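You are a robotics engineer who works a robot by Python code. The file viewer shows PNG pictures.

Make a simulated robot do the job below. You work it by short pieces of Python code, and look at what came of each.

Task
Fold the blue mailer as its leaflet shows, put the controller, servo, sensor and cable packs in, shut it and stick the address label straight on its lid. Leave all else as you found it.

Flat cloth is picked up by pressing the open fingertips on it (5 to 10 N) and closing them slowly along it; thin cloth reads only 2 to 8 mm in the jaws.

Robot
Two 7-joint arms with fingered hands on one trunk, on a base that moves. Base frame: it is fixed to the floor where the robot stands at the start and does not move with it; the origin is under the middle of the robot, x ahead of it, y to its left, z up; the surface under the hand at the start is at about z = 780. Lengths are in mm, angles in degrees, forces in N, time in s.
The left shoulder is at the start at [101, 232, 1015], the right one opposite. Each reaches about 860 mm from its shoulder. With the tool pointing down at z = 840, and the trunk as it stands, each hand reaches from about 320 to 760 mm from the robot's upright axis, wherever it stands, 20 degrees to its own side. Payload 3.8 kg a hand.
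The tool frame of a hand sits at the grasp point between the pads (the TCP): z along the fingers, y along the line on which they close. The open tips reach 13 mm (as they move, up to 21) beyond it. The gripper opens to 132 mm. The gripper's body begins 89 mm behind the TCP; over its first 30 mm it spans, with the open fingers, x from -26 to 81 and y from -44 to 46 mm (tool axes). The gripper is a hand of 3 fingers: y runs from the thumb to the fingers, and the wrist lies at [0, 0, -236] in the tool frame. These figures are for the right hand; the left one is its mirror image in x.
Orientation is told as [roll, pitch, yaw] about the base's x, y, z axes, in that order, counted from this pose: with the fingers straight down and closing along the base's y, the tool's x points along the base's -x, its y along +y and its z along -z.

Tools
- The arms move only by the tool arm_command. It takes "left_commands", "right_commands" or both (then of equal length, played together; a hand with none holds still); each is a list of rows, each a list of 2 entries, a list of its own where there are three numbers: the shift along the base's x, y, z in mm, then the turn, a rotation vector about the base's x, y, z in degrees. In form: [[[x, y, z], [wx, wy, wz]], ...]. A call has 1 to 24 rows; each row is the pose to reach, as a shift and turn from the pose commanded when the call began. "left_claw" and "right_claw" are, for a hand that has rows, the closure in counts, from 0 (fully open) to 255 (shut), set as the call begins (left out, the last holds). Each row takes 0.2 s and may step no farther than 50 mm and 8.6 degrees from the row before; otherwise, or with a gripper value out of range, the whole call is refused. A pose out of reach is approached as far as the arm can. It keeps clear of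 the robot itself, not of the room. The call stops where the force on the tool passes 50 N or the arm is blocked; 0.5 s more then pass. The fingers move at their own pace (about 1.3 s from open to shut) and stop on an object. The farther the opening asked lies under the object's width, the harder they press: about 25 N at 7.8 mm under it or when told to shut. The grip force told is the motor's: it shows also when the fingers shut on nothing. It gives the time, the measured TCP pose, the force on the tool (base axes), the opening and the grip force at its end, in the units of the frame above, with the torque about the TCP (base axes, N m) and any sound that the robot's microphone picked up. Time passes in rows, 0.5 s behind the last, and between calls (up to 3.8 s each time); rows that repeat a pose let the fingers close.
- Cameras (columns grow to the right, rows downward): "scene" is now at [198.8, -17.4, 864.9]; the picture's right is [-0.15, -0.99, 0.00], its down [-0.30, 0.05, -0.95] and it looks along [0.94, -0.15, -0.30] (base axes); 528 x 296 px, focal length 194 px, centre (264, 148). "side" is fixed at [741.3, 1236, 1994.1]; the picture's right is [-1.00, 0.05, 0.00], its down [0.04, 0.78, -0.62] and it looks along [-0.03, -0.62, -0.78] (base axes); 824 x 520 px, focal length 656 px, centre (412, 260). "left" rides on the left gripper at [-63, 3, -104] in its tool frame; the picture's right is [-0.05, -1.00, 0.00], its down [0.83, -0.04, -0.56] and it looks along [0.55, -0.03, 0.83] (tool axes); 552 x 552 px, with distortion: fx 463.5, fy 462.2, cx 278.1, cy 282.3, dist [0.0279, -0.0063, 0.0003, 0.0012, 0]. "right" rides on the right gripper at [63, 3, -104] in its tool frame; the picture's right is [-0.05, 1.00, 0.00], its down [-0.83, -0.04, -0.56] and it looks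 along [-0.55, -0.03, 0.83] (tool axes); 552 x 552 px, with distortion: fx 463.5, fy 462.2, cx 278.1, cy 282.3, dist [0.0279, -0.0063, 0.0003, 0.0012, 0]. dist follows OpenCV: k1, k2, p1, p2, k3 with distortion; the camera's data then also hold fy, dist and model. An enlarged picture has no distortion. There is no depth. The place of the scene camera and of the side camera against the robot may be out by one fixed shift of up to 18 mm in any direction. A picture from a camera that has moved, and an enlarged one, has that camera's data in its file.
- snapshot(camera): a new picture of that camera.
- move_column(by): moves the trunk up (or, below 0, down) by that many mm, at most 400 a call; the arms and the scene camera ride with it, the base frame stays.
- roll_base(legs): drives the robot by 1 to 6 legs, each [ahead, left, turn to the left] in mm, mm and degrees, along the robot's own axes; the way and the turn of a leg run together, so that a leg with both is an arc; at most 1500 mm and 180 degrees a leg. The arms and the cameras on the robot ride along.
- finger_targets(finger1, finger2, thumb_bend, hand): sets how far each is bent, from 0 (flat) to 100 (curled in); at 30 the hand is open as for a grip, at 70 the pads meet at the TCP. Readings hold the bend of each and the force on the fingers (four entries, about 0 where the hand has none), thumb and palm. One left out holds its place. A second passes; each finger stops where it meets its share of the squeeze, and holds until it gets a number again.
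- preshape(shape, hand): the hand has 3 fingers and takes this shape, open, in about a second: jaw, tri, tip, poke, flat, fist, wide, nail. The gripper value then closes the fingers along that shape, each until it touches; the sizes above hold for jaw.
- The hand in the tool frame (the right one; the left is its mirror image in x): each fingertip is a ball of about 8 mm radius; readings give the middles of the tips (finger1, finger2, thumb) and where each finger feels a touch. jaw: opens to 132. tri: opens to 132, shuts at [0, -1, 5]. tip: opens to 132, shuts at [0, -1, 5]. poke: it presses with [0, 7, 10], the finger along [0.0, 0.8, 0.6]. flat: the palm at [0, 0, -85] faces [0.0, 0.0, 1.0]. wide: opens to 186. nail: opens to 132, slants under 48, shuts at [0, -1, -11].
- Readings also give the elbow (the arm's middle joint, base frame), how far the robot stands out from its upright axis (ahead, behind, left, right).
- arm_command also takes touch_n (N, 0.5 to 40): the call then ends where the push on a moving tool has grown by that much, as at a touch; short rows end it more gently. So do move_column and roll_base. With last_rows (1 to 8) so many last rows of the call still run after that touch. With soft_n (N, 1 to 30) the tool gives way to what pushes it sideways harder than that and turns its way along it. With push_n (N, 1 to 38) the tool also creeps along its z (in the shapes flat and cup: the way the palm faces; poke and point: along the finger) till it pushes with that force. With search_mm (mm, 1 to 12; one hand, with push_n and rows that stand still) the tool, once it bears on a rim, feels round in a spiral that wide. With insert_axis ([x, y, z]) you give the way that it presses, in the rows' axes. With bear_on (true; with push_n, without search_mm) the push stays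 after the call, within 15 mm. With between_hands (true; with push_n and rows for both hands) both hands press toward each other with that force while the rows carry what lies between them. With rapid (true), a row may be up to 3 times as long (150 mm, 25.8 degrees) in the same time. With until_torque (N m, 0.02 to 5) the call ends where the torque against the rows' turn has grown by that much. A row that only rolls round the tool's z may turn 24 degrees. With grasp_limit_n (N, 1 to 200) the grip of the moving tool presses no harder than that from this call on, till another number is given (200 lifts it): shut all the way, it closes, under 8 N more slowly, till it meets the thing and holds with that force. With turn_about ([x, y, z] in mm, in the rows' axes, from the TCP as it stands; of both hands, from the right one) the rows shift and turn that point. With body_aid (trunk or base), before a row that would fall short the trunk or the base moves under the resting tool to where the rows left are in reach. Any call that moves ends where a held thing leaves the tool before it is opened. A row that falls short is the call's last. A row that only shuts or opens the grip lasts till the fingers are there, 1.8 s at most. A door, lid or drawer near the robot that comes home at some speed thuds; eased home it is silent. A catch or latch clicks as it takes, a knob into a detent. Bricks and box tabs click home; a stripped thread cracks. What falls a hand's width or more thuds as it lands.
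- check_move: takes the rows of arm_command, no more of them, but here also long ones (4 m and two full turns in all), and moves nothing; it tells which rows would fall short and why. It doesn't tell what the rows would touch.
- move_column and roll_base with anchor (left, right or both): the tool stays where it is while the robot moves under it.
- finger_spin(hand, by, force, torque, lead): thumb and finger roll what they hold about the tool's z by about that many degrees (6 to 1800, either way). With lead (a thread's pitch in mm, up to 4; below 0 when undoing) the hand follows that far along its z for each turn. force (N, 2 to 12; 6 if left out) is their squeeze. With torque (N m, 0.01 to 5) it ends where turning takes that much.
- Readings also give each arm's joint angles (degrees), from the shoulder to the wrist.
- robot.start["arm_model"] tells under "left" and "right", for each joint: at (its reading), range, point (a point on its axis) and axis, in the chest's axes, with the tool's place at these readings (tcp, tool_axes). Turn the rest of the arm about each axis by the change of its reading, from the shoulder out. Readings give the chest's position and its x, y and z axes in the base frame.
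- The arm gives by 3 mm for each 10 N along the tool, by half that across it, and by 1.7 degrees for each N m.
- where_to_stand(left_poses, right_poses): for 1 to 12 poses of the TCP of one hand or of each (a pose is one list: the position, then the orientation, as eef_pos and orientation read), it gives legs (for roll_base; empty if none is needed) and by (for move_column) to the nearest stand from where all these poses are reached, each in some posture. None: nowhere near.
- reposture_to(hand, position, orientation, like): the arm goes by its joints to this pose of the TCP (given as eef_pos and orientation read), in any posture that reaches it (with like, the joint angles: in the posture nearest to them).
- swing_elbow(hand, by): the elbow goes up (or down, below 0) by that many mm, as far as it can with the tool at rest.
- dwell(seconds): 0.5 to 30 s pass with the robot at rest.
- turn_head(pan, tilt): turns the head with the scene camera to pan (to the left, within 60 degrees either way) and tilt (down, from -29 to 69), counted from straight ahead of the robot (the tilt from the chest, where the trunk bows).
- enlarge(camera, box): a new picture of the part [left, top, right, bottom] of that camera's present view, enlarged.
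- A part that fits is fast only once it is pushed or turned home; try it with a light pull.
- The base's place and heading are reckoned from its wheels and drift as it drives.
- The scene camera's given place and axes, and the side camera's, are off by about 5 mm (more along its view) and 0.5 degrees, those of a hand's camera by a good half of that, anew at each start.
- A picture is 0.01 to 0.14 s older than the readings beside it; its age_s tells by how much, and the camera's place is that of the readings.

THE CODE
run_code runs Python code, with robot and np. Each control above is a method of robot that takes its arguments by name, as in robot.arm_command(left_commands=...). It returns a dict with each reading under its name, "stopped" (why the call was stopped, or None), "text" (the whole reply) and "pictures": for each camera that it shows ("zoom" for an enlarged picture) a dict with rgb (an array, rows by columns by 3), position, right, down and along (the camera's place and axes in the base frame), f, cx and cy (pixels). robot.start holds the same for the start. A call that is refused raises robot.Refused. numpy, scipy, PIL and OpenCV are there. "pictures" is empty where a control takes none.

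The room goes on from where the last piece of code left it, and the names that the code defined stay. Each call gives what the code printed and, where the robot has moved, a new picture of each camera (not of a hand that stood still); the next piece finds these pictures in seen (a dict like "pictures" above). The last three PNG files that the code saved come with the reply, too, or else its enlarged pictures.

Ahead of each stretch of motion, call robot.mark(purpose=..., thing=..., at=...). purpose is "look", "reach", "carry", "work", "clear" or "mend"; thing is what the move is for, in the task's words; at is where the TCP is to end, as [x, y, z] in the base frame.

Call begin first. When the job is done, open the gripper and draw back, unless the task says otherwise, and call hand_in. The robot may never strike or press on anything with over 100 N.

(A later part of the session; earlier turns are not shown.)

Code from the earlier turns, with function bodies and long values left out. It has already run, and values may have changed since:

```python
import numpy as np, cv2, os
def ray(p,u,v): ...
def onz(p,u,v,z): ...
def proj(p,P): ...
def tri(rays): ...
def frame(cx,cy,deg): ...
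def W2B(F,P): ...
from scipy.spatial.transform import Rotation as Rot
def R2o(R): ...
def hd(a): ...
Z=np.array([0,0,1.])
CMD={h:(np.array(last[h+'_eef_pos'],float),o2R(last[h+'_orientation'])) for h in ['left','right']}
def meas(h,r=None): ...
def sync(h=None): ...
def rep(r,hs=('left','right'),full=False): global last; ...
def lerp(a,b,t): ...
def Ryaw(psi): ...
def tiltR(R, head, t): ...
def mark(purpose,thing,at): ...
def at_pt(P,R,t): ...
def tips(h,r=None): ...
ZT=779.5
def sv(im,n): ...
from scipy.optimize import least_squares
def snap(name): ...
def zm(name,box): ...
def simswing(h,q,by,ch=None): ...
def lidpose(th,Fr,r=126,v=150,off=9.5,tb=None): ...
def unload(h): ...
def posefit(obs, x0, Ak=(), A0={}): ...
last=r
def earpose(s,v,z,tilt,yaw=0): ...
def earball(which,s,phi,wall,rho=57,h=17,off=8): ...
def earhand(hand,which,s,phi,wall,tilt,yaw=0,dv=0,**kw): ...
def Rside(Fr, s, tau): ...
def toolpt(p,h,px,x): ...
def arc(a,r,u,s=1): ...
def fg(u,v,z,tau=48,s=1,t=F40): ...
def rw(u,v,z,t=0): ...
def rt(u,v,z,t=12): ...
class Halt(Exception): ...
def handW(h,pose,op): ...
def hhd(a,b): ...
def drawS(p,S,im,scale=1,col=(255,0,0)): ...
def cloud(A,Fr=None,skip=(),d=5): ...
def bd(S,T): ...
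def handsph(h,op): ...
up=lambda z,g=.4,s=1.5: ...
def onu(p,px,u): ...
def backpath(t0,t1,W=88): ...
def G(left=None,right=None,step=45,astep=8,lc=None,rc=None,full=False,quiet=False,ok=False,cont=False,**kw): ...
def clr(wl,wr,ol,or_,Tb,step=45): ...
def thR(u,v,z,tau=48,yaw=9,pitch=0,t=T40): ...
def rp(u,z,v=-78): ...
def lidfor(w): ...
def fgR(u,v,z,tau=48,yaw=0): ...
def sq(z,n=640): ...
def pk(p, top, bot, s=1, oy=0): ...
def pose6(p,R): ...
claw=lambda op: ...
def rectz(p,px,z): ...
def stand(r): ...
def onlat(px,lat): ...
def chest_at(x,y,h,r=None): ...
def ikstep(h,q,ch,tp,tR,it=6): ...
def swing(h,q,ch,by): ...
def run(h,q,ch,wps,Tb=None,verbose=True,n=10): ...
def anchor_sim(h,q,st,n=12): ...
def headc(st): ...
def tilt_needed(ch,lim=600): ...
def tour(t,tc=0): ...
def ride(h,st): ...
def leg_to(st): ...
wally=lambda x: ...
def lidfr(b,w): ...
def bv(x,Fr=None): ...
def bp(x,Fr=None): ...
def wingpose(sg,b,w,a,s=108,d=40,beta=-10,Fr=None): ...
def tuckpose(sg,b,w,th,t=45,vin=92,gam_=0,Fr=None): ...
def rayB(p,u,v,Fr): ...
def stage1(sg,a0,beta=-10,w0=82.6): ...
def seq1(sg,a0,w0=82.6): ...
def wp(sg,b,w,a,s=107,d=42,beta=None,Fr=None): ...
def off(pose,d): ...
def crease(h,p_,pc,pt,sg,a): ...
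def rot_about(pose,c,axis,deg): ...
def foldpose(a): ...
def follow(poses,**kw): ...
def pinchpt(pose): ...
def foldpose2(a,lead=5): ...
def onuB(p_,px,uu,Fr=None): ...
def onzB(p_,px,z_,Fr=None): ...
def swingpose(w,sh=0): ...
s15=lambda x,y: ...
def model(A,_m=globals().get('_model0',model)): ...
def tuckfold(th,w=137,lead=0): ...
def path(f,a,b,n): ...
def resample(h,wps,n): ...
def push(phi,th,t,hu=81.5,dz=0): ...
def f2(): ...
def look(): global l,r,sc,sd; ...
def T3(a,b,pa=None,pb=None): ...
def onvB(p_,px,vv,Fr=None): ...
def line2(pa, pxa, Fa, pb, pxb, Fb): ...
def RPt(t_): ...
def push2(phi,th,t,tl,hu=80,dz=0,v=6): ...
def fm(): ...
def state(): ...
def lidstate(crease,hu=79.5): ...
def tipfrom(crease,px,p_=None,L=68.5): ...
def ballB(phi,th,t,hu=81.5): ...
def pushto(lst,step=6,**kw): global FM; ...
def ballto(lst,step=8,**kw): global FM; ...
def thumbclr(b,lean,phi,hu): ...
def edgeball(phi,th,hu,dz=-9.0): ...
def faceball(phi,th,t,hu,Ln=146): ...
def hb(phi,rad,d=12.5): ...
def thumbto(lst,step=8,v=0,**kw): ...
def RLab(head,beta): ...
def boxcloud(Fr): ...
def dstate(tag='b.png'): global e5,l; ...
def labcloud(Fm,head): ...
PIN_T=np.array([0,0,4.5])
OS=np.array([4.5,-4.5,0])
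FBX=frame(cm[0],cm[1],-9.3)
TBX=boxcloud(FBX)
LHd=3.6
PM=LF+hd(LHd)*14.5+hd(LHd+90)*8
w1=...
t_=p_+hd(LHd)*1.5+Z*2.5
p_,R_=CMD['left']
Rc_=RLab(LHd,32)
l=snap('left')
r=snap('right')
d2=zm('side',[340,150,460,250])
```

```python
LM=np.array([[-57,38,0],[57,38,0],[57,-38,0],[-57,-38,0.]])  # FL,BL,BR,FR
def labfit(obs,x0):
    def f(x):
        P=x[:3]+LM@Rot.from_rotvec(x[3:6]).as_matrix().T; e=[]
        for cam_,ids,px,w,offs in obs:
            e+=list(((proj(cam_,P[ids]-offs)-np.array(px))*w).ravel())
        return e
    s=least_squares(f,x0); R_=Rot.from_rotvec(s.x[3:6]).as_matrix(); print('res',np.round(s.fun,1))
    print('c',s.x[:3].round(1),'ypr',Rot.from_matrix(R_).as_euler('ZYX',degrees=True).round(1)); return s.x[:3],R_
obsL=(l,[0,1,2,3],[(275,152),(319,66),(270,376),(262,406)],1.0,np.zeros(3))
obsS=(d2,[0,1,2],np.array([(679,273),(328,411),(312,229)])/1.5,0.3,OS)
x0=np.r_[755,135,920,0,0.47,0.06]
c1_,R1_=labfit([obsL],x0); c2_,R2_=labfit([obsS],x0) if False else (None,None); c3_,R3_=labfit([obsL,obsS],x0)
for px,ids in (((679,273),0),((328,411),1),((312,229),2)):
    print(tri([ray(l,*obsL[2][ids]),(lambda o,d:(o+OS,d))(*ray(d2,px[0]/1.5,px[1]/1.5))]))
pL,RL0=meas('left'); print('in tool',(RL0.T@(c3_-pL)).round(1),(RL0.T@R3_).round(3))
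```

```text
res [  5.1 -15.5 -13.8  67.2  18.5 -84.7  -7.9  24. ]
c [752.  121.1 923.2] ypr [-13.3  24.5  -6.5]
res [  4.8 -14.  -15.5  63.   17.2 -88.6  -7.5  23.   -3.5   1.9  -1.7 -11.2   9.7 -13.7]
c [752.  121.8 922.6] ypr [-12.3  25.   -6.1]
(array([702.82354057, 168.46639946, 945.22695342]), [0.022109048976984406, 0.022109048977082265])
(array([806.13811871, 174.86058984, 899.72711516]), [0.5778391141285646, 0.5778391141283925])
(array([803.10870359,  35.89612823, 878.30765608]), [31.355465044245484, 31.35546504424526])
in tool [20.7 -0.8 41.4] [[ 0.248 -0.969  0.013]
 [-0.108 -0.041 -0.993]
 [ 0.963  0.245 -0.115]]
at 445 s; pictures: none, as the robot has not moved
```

```python
obsL=(l,[0,1,3],[(275,152),(319,66),(262,406)],1.0,np.zeros(3))
c3_,R3_=labfit([obsL,obsS],x0)
LT=(RL0.T@(c3_-pL),RL0.T@R3_); print('in tool',LT[0].round(1),LT[1].round(3))
def labW(pose):
    c=pose[0]+pose[1]@LT[0]; R_=pose[1]@LT[1]; return c+LM@R_.T
def handfor(far,head,slope):
    # hand pose that puts the middle of the label's far edge at 'far'
    Rl=Rot.from_euler('ZY',[head,slope],degrees=True).as_matrix(); c=np.array(far)-Rl@[57,0,0]; Rh=Rl@LT[1].T; return (c-Rh@LT[0],Rh)
print(labW((pL,RL0)).round(1))
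slope=np.degrees(np.arcsin(-R3_[2,0])); print(slope)
far=FBX['c']+FBX['u']*56+FBX['v']*-19+Z*(ZT+78+18)
hv=handfor(far,FBX['deg'],slope); print(hv[0].round(1),R2o(hv[1]))
ST=(-60.6,128.9,-10.2); c_=chest_at(*ST); dd=np.array([ST[0]-145.3,ST[1]-91.5,0])
q_,_=run('left',np.array(last['left_joint angles']),c_,[(hv[0]+[0,0,8],hv[1]),hv,(hv[0]-[0,0,40],hv[1])],TBX)
Rp2=tiltR(Ryaw(100),235,28)
pin=FBX['c']+FBX['u']*50+FBX['v']*-19+Z*(ZT+95)
run('right',np.array(last['right_joint angles']),c_,[(pin+[0,0,50],Rp2),(pin,Rp2)],TBX)
low=(hv[0]+[-8,1,-38],hv[1]); print(hhd(handW('left',low,10),handW('right',(pin,Rp2),16)),hhd(handW('left',hv,10),handW('right',(pin+[0,0,50],Rp2),16)),bd(handW('left',low,0),TBX))
```

```text
res [ 0.1  0.1 -0.2 -0.1  0.  -0.6  0.9 -0.3  0.1 -0.8  0.6 -0.9]
c [755.8 133.7 923.1] ypr [ 3.1 23.7  0. ]
in tool [ 9.  -3.7 44.9] [[ 0.007 -1.     0.004]
 [-0.15  -0.005 -0.989]
 [ 0.989  0.007 -0.15 ]]
[[701.6 168.8 946. ]
 [805.9 174.5 900.3]
 [810.   98.6 900.2]
 [705.8  92.9 946. ]]
23.66086313234409
[485.9  -5.  919.3] [-57.69983338   0.02028342  81.175081  ]
[486.  -5. 927.] wall 822 err 0.0 forearm 204 q [  99.   27.  -89.  104. -154.   90.  108.] el [ 353.  306. 1135.]
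[486.  -5. 919.] wall 821 err 0.0 forearm 198 q [  98.   27.  -90.  103. -155.   90.  108.] el [ 352.  305. 1130.]
[486.  -5. 879.] wall 816 err 0.0 forearm 169 q [  95.   24.  -93.  100. -159.   88.  110.] el [ 348.  301. 1106.]
[570. -28. 924.] wall 249 err 0.0 forearm 226 q [  89.   38.  -58.   64.   88.  -69. -160.] el [ 238. -251. 1114.]
[570. -28. 874.] wall 257 err 0.0 forearm 178 q [  85.   36.  -59.   62.   87.  -65. -162.] el [ 235. -246. 1089.]
20.159624147363317 15.457971211783132 -2.9274927381769764
at 445 s; pictures: none, as the robot has not moved
```

```python
mark('carry','address label',hv[0])
rr=robot.roll_base(legs=[[-210,0,0]]); rep(rr); sync(); print(last['robot x, y, heading'])
pL,RL0=meas('left'); pR,RR0=meas('right')
mid=lerp((pL,RL0),hv,.55); mid=(mid[0]+[0,0,0],mid[1])
G(left=[mid,hv],right=[lerp((pR,RR0),(pin+[0,0,52],Rp2),.55),(pin+[0,0,52],Rp2)],step=[35,22],rc=claw(16),full=True,cont=True)
l=snap('left'); r=snap('right'); sv(np.hstack([up(l,.6,1.3),up(r,.55,1.3)]),'a.png'); sd=zm('side',[425,115,525,222]); sv(up(sd,.55,1.7),'b.png')
```

```text
stops so far: 1, the hardest at 53 N
L p [513.1, 176.7, 944.0] o [-57.8, 0.2, 93.7] F [0.3, -1.4, 0.1] M [0.01, -0.03, -0.01] open 0.0 ff [2.7, 2.6, 0.1, 0.0, 5.1, 0.0] d [-202.4   36.1   -1.5]
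R p [566.2, -20.3, 942.1] o [-24.1, -12.6, 103.2] F [0.2, 0.1, 0.0] M [-0.01, 0.0, 0.02] open 72.9 ff [0.1, 0.0, 0.1, 0.0, 0.0, 0.0] d [-202.5   37.6   -0.5]
[-59.0, 129.4, -9.8]
left joints allow a turn about the tool's z of: [330.0, -70.0] | right joints allow a turn about the tool's z of: [330.0, -10.0] | stops so far: 1, the hardest at 53 N
L p [485.9, -5.0, 918.1] o [-57.6, -0.1, 81.3] F [0.2, 0.3, -0.2] M [0.01, 0.03, 0.02] open 0.0 ff [2.9, 2.6, 0.0, 0.0, 5.5, 0.0] d [-0.   0.  -1.2]
   tips [[-12.1, 8.1, 5.4], [12.1, 9.2, 5.2], [-0.4, -4.7, 3.5]] bend [70.0, 70.0, 70.0] q [97.6, 26.6, -89.2, 103.6, -155.5, 90.2, 108.1] elbow [354.8, 304.5, 1126.9]
R p [569.1, -26.8, 927.3] o [-20.5, -19.5, 103.5] F [0.1, -0.6, 0.5] M [0.02, 0.03, 0.0] open 16.6 ff [0.0, 0.1, 0.1, 0.0, 0.1, 0.1] d [-0.5  0.7  0.8]
   tips [[12.2, 14.6, 4.7], [-11.9, 14.8, 5.2], [-0.4, -15.8, 4.1]] bend [66.0, 66.0, 65.0] q [88.5, 38.6, -57.6, 65.4, 88.1, -69.6, -158.7] elbow [239.5, -255.2, 1115.2]
at 449 s; pictures: scene, right, left, side, a.png, b.png
```

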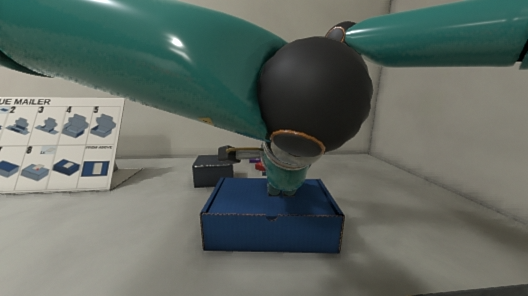

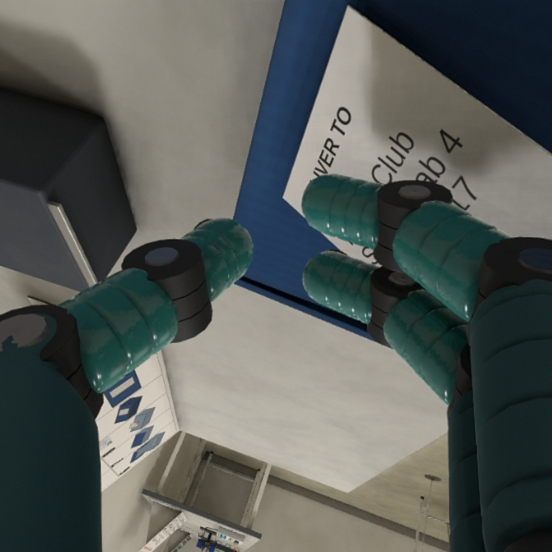

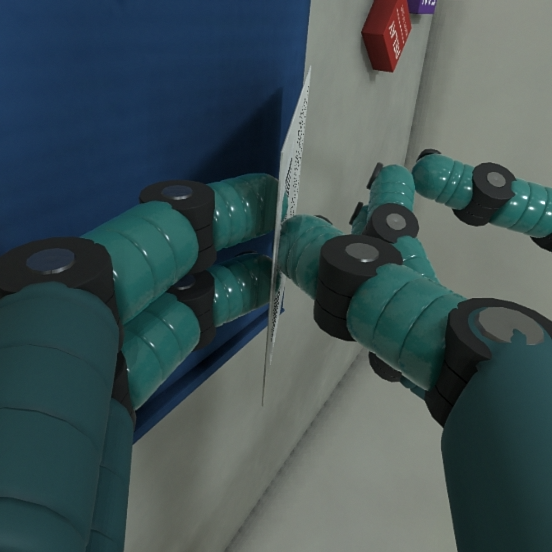

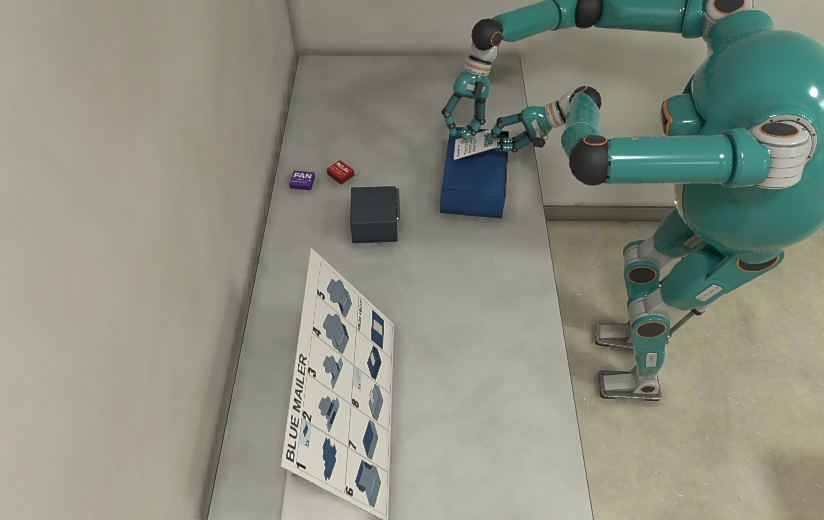

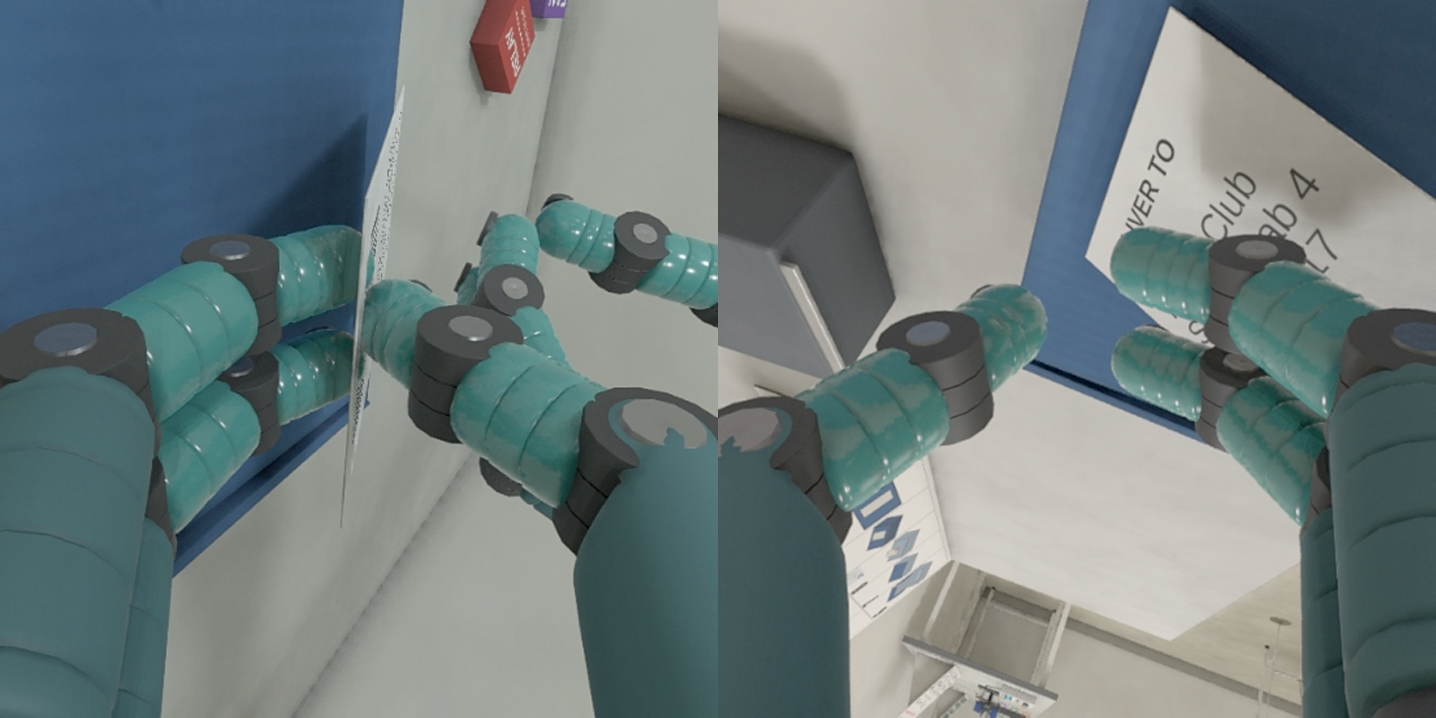

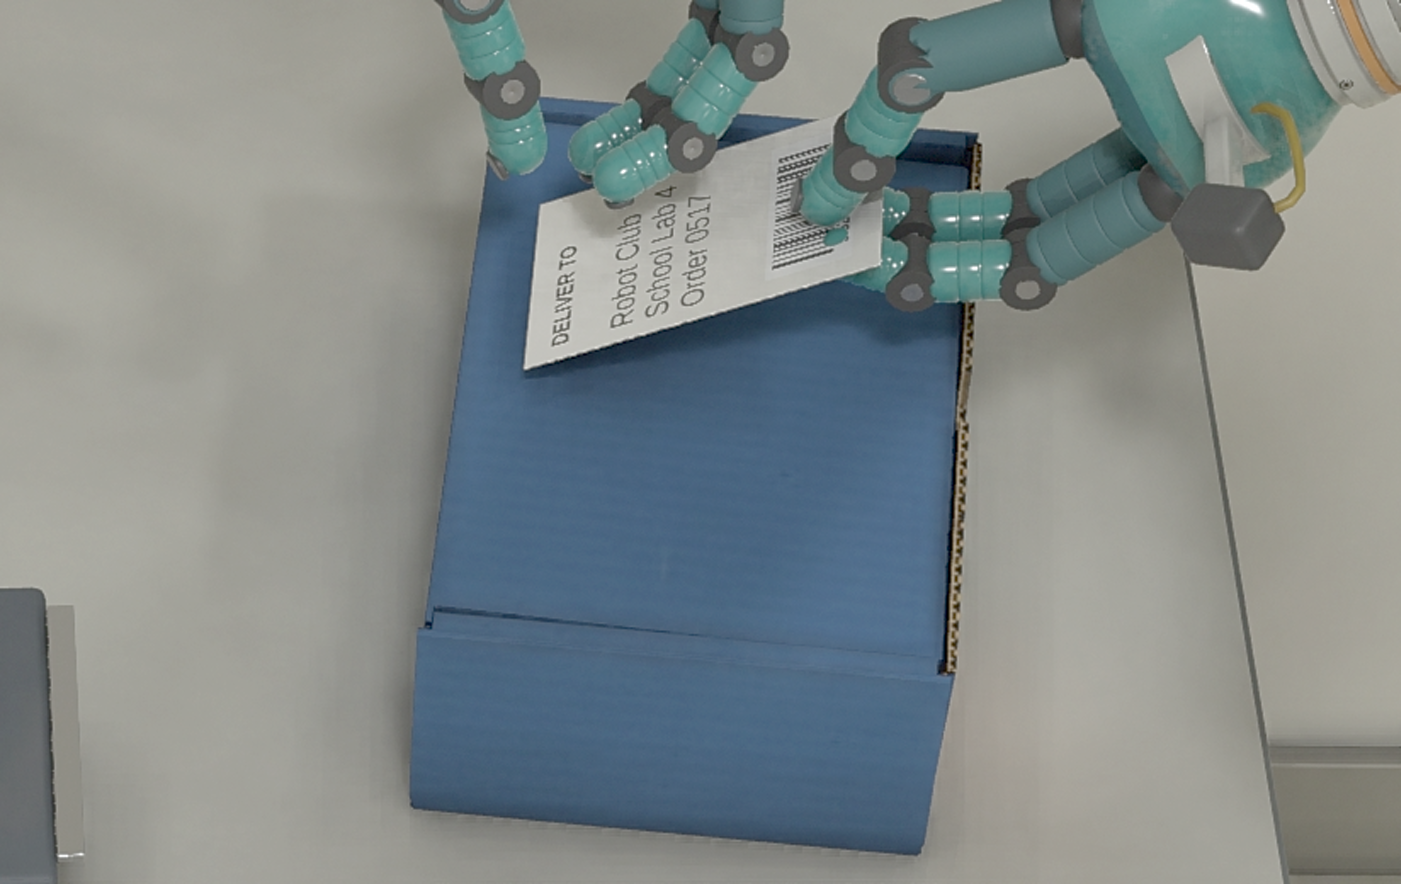

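```python
obsL=(l,[0,1,3],[(281,152),(310,66),(262,406)],1.0,np.zeros(3)); obsR=(r,[1,2],[(283,198),(349,6)],0.5,np.zeros(3))
x0=np.r_[525,-18,896,0,0.45,-0.16]
cL_,RLb=labfit([obsL,obsR],x0); PW=cL_+LM@RLb.T; print(PW.round(1))
spx=np.array([(882,266),(524,370),(540,205)])/1.7
so=[PW[i]-onz(sd,*spx[i],PW[i][2]) for i in range(3)]; print('side offset',np.round(so,1)); OS2=np.mean(so,0)
cs={k:onz(sd,px[0]/1.7,px[1]/1.7,ZT+z_)+OS2 for k,px,z_ in [('BLtop',(418,629),78.5),('FLtop',(952,677),78.5),('FRtop',(979,134),78.5),('Rtop2',(545,97),78.5),('BLbot',(411,806),1),('FLbot',(921,854),1),('back1',(487,172),78),('back2',(431,600),78)]}
for k,c in cs.items(): print(k,(W2B(FBX,c)).round(1))
print('label in box',[W2B(FBX,c).round(1) for c in PW])
print('R cam back edge',[W2B(FBX,onz(r,*px,ZT+78)).round(1) for px in [(284,2),(236,215)]])
print('L cam back edge',[W2B(FBX,onz(l,*px,ZT+78)).round(1) for px in [(311,2),(305,70)]],'right edge',[W2B(FBX,onz(l,*px,ZT+78.5)).round(1) for px in [(284,311),(135,442)]])
```

```text
res [-1.1  1.3  2.2  1.3  2.  -4.5  2.5  1.6  3.9  0.4]
c [526.9 -20.9 895.9] ypr [-9.  25.5  0.6]
[[482.2  24.7 920.7]
 [583.9   8.5 871.7]
 [571.6 -66.5 871. ]
 [469.9 -50.3 920. ]]
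side offset [[ 5.6 -4.4  0. ]
 [ 5.9 -7.9  0. ]
 [ 4.9 -8.4 -0. ]]
BLtop [ 80.3 118.2 858. ]
FLtop [-75.  118.7 858. ]
FRtop [ -76.6 -121.   858. ]
Rtop2 [  61.3 -122.   858. ]
BLbot [ 79.5 116.8 780.5]
FLbot [-74.7 117.7 780.5]
back1 [ 76.7 -84.5 857.5]
back2 [ 77.6 105.5 857.5]
label in box [array([-44.6,  18.4, 920.7]), array([ 58.3,  18.8, 871.7]), array([ 58.3, -57.2, 871. ]), array([-44.6, -57.6, 920. ])]
R cam back edge [array([ 79.7, -44.1, 857.5]), array([ 80.4,  57.3, 857.5])]
L cam back edge [array([ 78.6,  40.7, 857.5]), array([ 78.1,  14. , 857.5])] right edge [array([  74.6, -123.3,  858. ]), array([ -46.8, -119.7,  858. ])]
at 449 s; pictures: none, as the robot has not moved
```

```python
FBX=frame(*(FBX['c']+FBX['u']*1.5+FBX['v']*-1.5)[:2],-9.6); TBX=boxcloud(FBX)
BX=lambda u_,v_,z_: FBX['c']+FBX['u']*u_+FBX['v']*v_+Z*(ZT+z_)
pL,RL0=meas('left'); dL=pL-CMD['left'][0]
farNow=(PW[1]+PW[2])/2; farT=BX(56,-19,77.5)
Rz=Rot.from_euler('z',-0.9,degrees=True).as_matrix()
pT=farT+Rz@(pL-farNow); RT=Rz@CMD['left'][1]
pLow=pT-FBX['u']*5.2-Z*13
print(pT.round(1),pLow.round(1),bd(handW('left',(pLow,RT),0),TBX))
f1=np.array(last['right_fingertips'])[0]; dR=meas('right')[0]-CMD['right'][0]
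pinH=at_pt(BX(43,-19,77.5+4+11+9),Rp2,f1); print(pinH[0].round(1),hhd(handW('left',(pLow,RT),0),handW('right',pinH,16)))
pR,RR0=CMD['right']
mark('carry','address label',pLow)
G(left=[(pT-dL+Z*5,RT),(pT-dL,RT),(pLow-dL,RT)],right=[lerp((pR,RR0),off(pinH,dR),k) for k in (.3,.5,1)],step=[6,3,4.5],full=True,cont=True)
l=snap('left'); r=snap('right'); sv(np.hstack([up(l,.6,1.3),up(r,.55,1.3)]),'a.png'); sd=zm('side',[425,115,525,222]); sv(up(sd,.55,1.7),'b.png')
```

```text
[485.2  -5.  903.8] [480.   -4.2 890.8] 6.5736635963127945
[573.5 -17.4 894. ] 18.687635406260007
left joints allow a turn about the tool's z of: [340.0, -70.0] | right joints allow a turn about the tool's z of: [330.0, -10.0] | stops so far: 1, the hardest at 53 N
L p [479.4, -5.0, 890.8] o [-57.6, 0.0, 80.4] F [-0.3, -0.1, 0.5] M [-0.05, -0.02, 0.03] open 0.0 ff [3.3, 2.7, 0.1, 0.0, 6.2, 0.0] d [-0.6 -0.8 -1.1]
   tips [[-12.1, 8.1, 5.4], [12.1, 9.2, 5.2], [-0.4, -4.7, 3.5]] bend [70.0, 70.0, 70.0] q [98.2, 25.4, -95.1, 103.1, -156.6, 87.8, 113.2] elbow [349.2, 298.5, 1128.4]
R p [572.6, -18.1, 893.0] o [-20.4, -19.4, 103.5] F [-0.9, -0.6, -0.1] M [-0.01, -0.02, 0.0] open 16.2 ff [0.0, 0.1, 0.1, 0.0, 0.0, 0.0] d [-1.4  0.  -0.2]
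   tips [[12.2, 14.6, 4.7], [-11.9, 14.8, 5.2], [-0.4, -15.8, 4.1]] bend [66.0, 66.0, 65.0] q [86.4, 35.6, -58.5, 62.6, 86.3, -66.7, -159.8] elbow [243.4, -242.6, 1097.1]
at 451 s; pictures: scene, right, left, side, a.png, b.png
```

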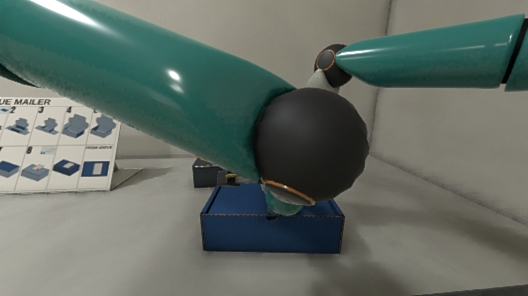

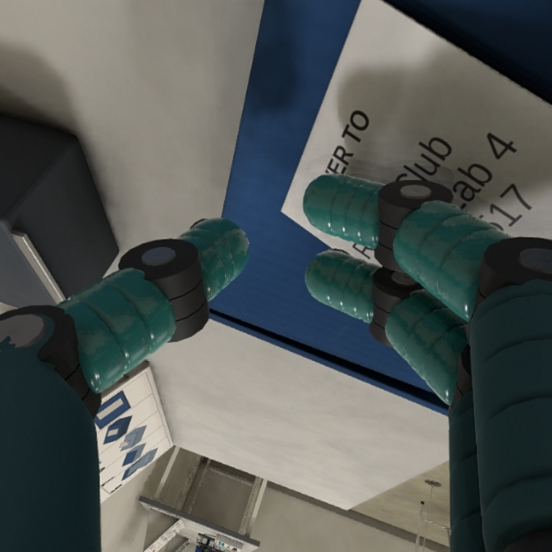

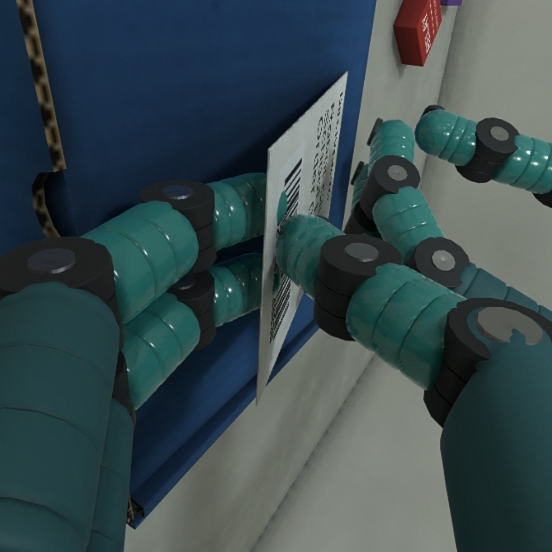

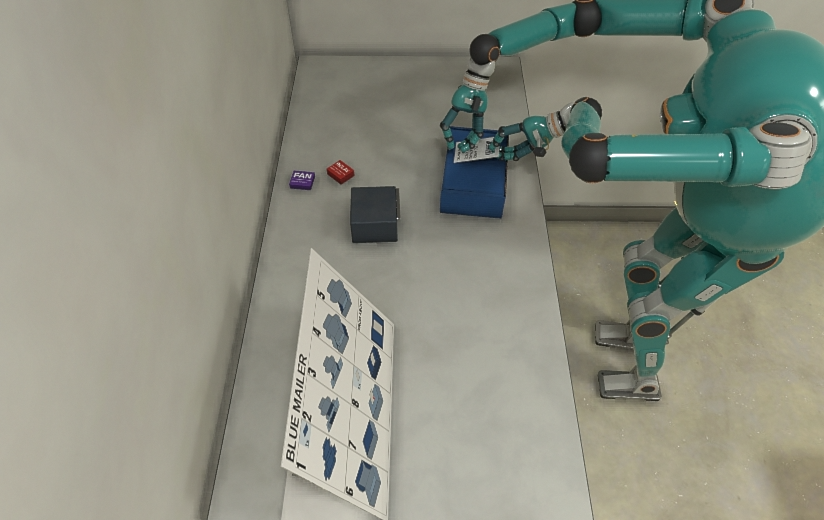

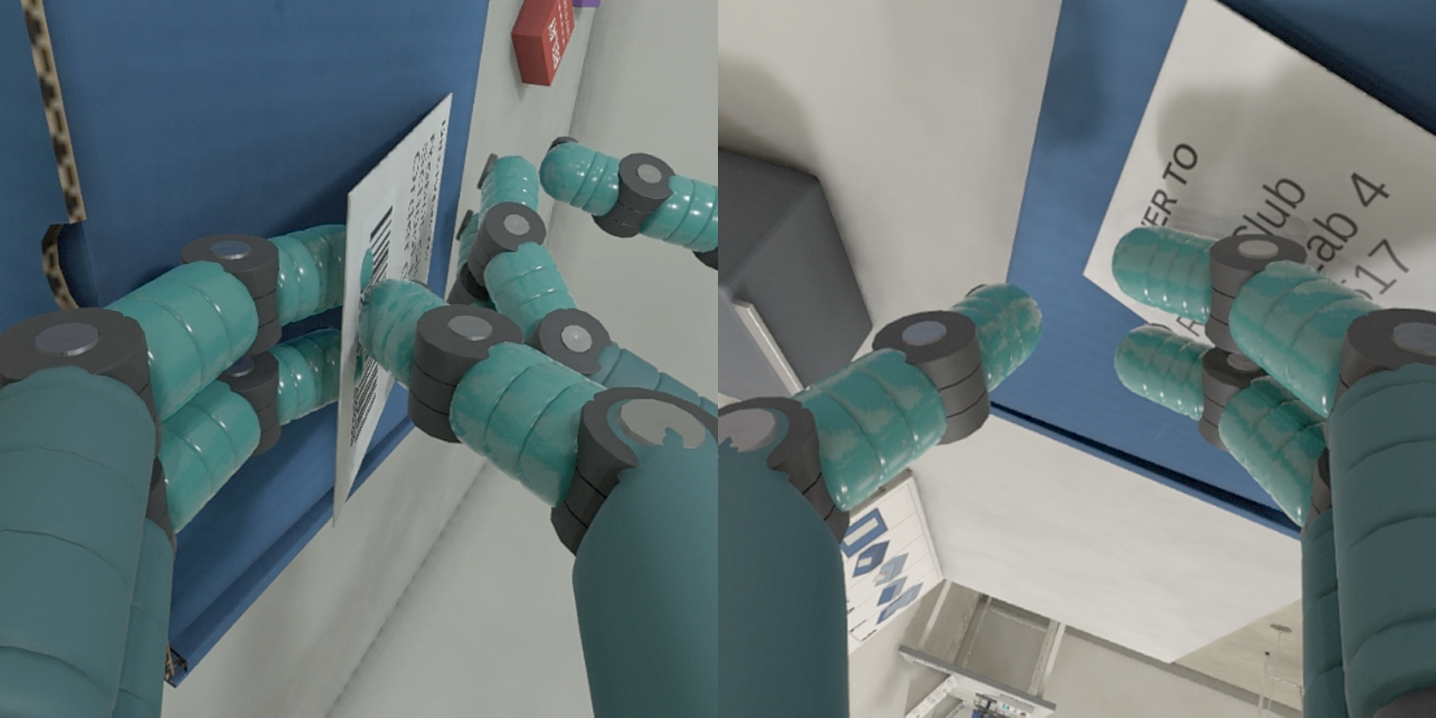

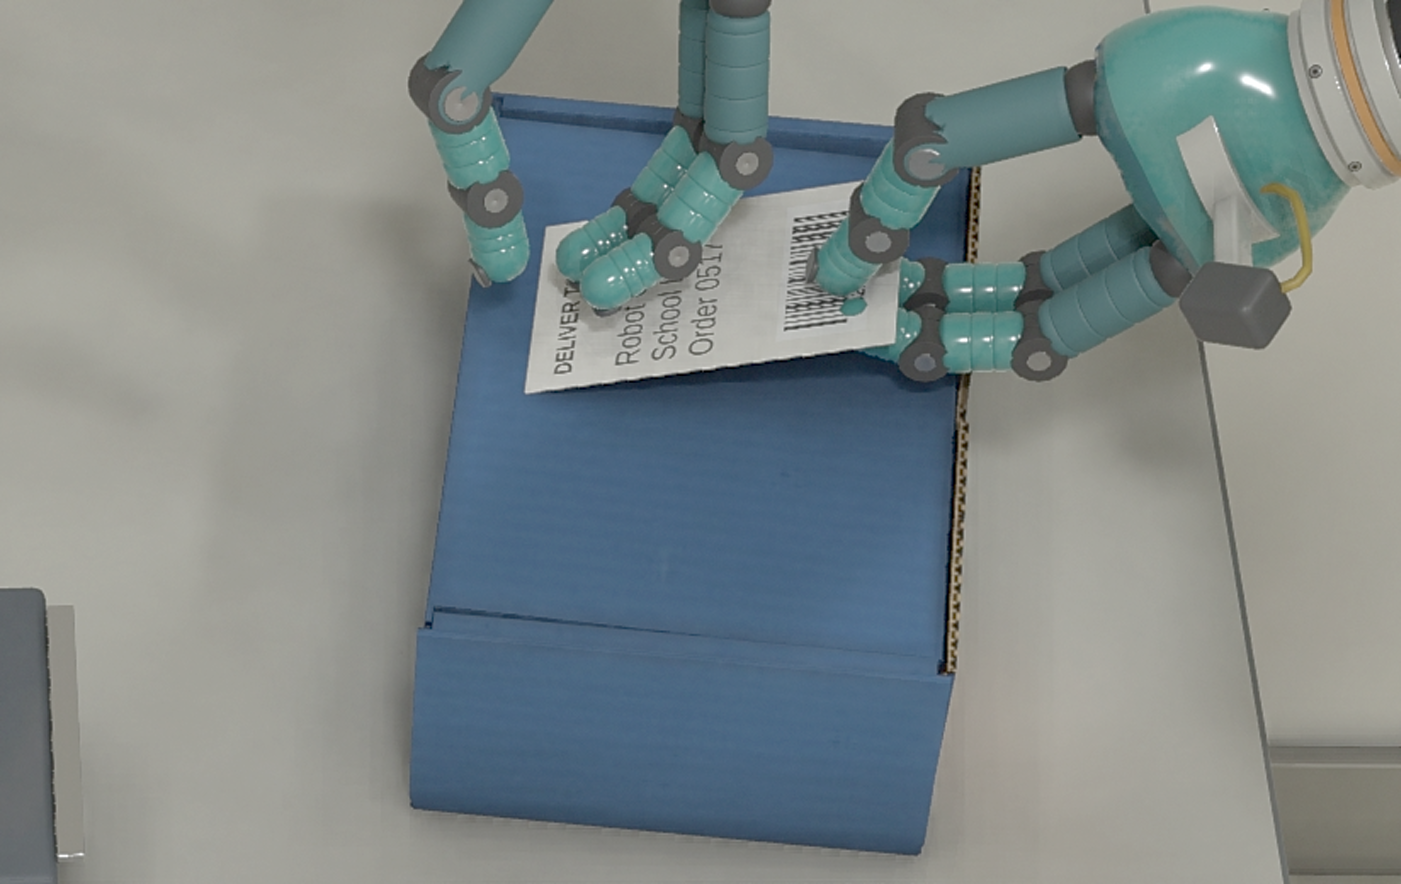

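```python
def SB(px,z_,p_=None,s=1.7): return (W2B(FBX,onz(p_ or sd,px[0]/s,px[1]/s,ZT+z_)+OS2)-[0,0,ZT]).round(1)
a_,b_=SB((526,393),77),SB((546,227),77); print('far edge',a_,b_,np.degrees(np.arctan2(b_[0]-a_[0],a_[1]-b_[1])).round(1))
print('back edge',SB((466,318),78),SB((431,600),78))
RB_=lambda px,z_: (W2B(FBX,onz(r,*px,ZT+z_))-[0,0,ZT]).round(1)
a_,b_=RB_((281,210),77),RB_((360,3),77); print('R far',a_,b_,np.degrees(np.arctan2(b_[0]-a_[0],a_[1]-b_[1])).round(1))
a_,b_=RB_((224,212),78),RB_((263,3),78); print('R back',a_,b_,np.degrees(np.arctan2(b_[0]-a_[0],a_[1]-b_[1])).round(1))
obsL=(l,[0,1,3],[(268,149),(347,72),(256,404)],1.0,np.zeros(3))
cL_,RLb=labfit([obsL,(r,[1],[(281,210)],0.5,np.zeros(3))],x0); print([(W2B(FBX,c)-[0,0,ZT]).round(1) for c in cL_+LM@RLb.T])
print([(W2B(FBX,c)-[0,0,ZT]).round(1) for c in tips('right')],[(W2B(FBX,c)-[0,0,ZT]).round(1) for c in tips('left')])
```

```text
far edge [55.2 15.2 77. ] [ 55.2 -60.4  77. ] 0.0
back edge [ 76.2 -14.7  78. ] [ 75.5 107.4  78. ]
R far [57.1 15.7 77. ] [ 55.8 -56.1  77. ] -1.0
R back [76.6 27.6 78. ] [ 76.6 -48.7  78. ] 0.0
res [-0.   0.3 -1.   2.3  0.5 -2.2  1.2  3.4]
c [521.5 -20.3 873.5] ypr [-11.1  16.9  -0.3]
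[array([-53.6,  21.2, 110.3]), array([55.5, 18.4, 77.2]), array([ 53.6, -57.6,  77.6]), array([-55.4, -54.8, 110.7])]
[array([ 42.2, -19.9, 100.5]), array([ 33.2,   1.2, 108. ]), array([ 65. ,  -1.2, 115.2])] [array([-43.9,   2. , 101.6]), array([-44.6, -22.2, 100.7]), array([-38.6,  -9.7, 113.4])]
at 451 s; pictures: none, as the robot has not moved
```

```python
p_,R_=CMD['right']
mark('work','address label',p_-Z*9)
G(right=[(p_+FBX['u']*1.5-Z*5,R_),(p_+FBX['u']*1.5-Z*17,R_)],step=[5,1.7],touch_n=1.5,ok=True,quiet=True)
sync(); p_,R_=meas('right')
G(right=[(p_,R_)]*3,push_n=2.5,insert_axis=[0,0,-1],bear_on=True,ok=True)
print([(W2B(FBX,c)-[0,0,ZT]).round(1) for c in tips('right')],last.get('right_touch'))
l=snap('left'); r=snap('right'); sv(np.hstack([up(l,.6,1.3),up(r,.55,1.3)]),'a.png'); sd=zm('side',[425,115,525,222]); sv(up(sd,.55,1.7),'b.png')
```

```text
STOPPED: stopped in row 9 (right hand): the force on the tool changed by as much as was asked; the commanded pose now lies on the row's line, as far along as the tool got
right joints allow a turn about the tool's z of: [330.0, -10.0] | stops so far: 1, the hardest at 53 N | stopped in row 9 (right hand): the force on the tool changed by as much as was asked; the commanded pose now lies on the row's line, as far along as the tool got
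L p [479.2, -5.0, 890.7] o [-57.6, 0.0, 80.4] F [-0.4, 0.4, 0.6] M [0.01, -0.02, 0.04] open 0.0 ff [3.3, 2.6, 0.0, 0.0, 6.1, 0.0] d [-0.8 -0.8 -1.2]
R p [574.2, -17.3, 883.0] o [-20.4, -19.4, 103.4] F [0.3, -0.5, 1.5] M [0.0, 0.0, 0.0] open 16.0 ff [1.5, 0.0, 0.1, 0.0, 0.0, 0.0] d [0. 0. 0.]
right joints allow a turn about the tool's z of: [330.0, -10.0] | stops so far: 1, the hardest at 53 N
L p [479.2, -5.0, 890.8] o [-57.6, 0.0, 80.4] F [-1.1, 0.3, 0.0] M [-0.05, 0.0, -0.01] open 0.0 ff [3.4, 2.8, 0.0, 0.0, 6.1, 0.1] d [0.  0.  0.1]
R p [574.3, -17.3, 883.3] o [-20.4, -19.4, 103.5] F [0.6, -1.1, 3.8] M [-0.05, 0.07, 0.04] open 16.0 ff [3.5, 0.1, 0.1, 0.1, 0.0, 0.0] d [0. 0. 0.]
[array([ 43.7, -18.8,  90.8]), array([34.7,  2.3, 98.3]), array([ 66.6,  -0.2, 105.5])] [[16.1, 20.8, 10.0], None, None]
at 455 s; pictures: scene, right, side, a.png, b.png
```

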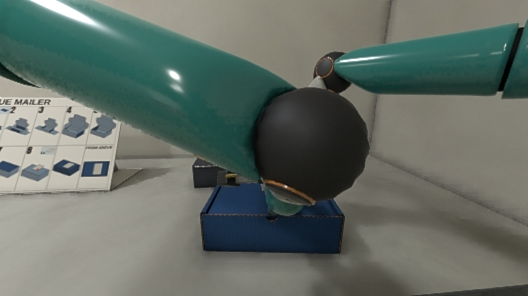

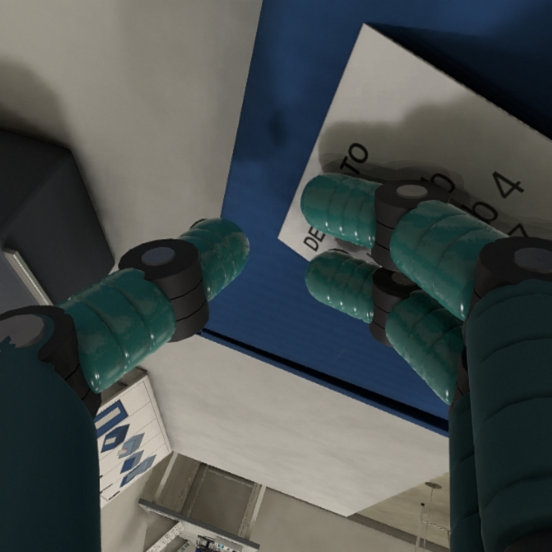

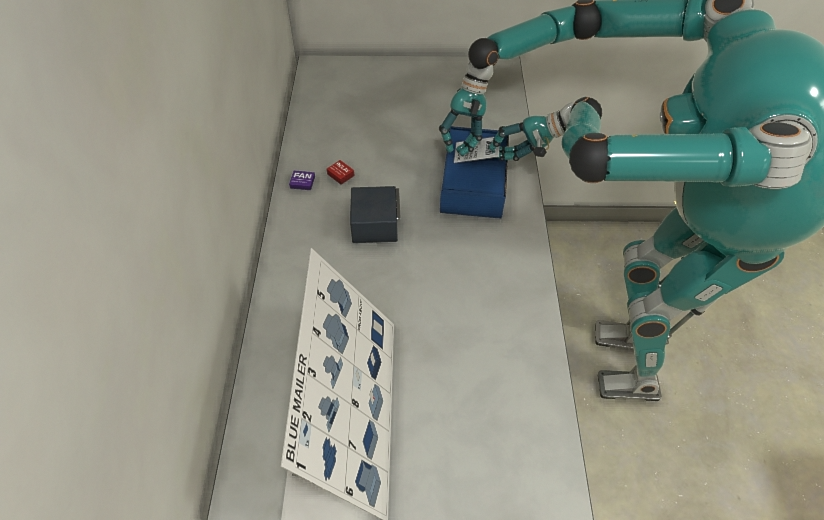

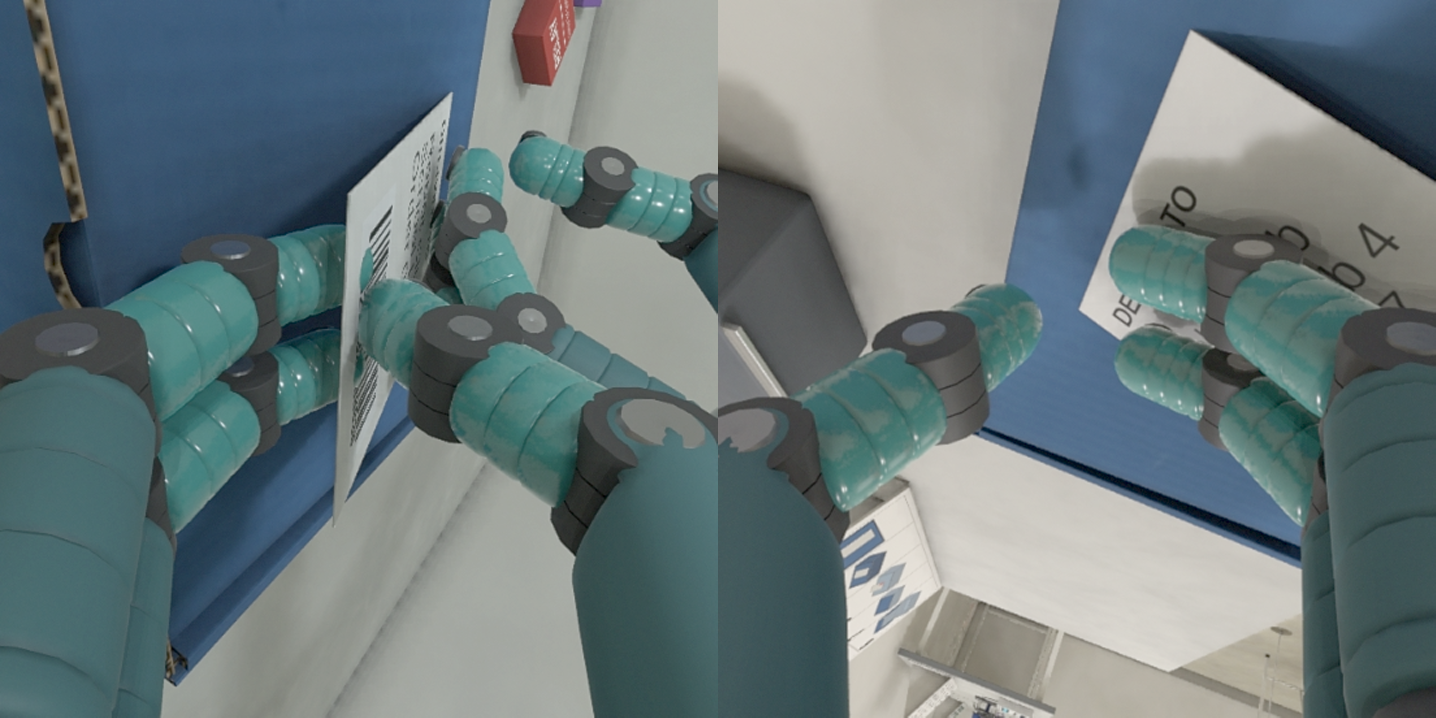

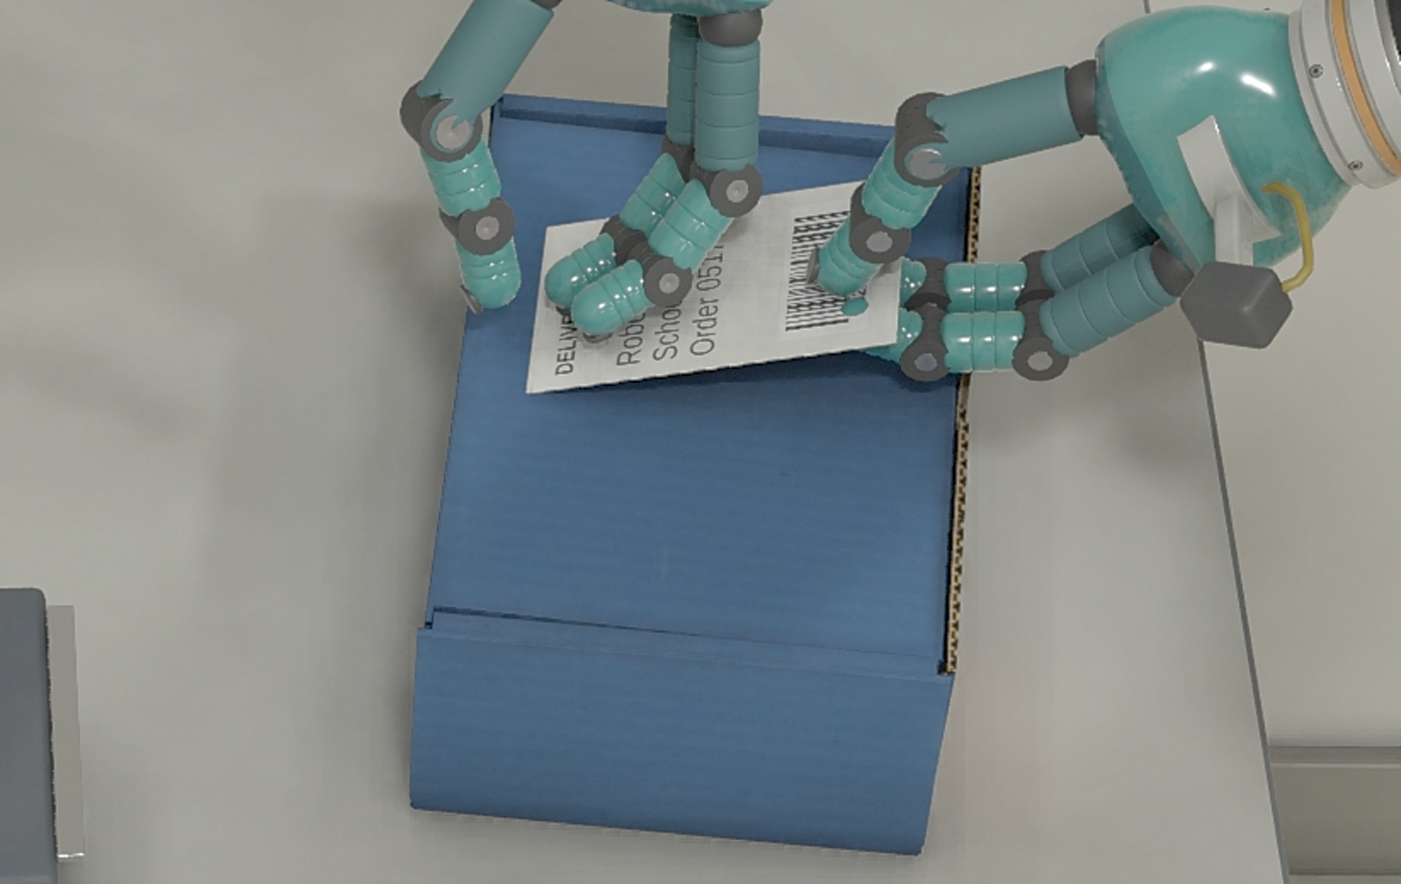

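```python
p_,R_=CMD['left']; U=FBX['u']
mark('clear','address label',p_-U*48+Z*3)
G(left=[(p_+Z*1,R_),(p_+Z*2,R_),(p_+Z*2-U*3,R_),(p_+Z*2-U*28,R_),(p_+Z*3-U*48,R_)],step=[5,5,5,6.5,10],lc=claw(10),cont=True)
print([(W2B(FBX,c)-[0,0,ZT]).round(1) for c in tips('right')],last.get('right_touch'),[(W2B(FBX,c)-[0,0,ZT]).round(1) for c in tips('left')])
l=snap('left'); r=snap('right'); sv(np.hstack([up(l,.6,1.3),up(r,.55,1.3)]),'a.png'); sd=zm('side',[425,115,525,222]); sv(up(sd,.55,1.7),'b.png')
```

```text
left joints allow a turn about the tool's z of: [350.0, -60.0] | stops so far: 1, the hardest at 53 N
L p [434.9, 3.7, 894.0] o [-57.6, 0.0, 80.4] F [-0.3, -0.3, -0.8] M [-0.02, -0.02, 0.01] open 9.4 ff [0.0, 0.0, 0.0, 0.0, 0.0, 0.0] d [3.  0.7 0.3]
R p [574.2, -17.7, 880.5] o [-20.4, -19.4, 103.4] F [0.3, -0.2, 1.1] M [-0.02, 0.0, -0.05] open 16.9 ff [0.6, 0.1, 0.0, 0.0, 0.1, 0.0] d [-0.1 -0.4 -2.8]
[array([ 41.9, -19.9,  87.4]), array([34.7,  1.9, 95.5]), array([ 66.5,  -0.6, 102.7])] [[15.5, 15.2, 13.7], None, None] [array([-91.3,   2.8,  99.8]), array([-91.6, -20.7, 101.5]), array([-78.8,  -8.5, 124.1])]
at 457 s; pictures: scene, left, side, a.png, b.png
```

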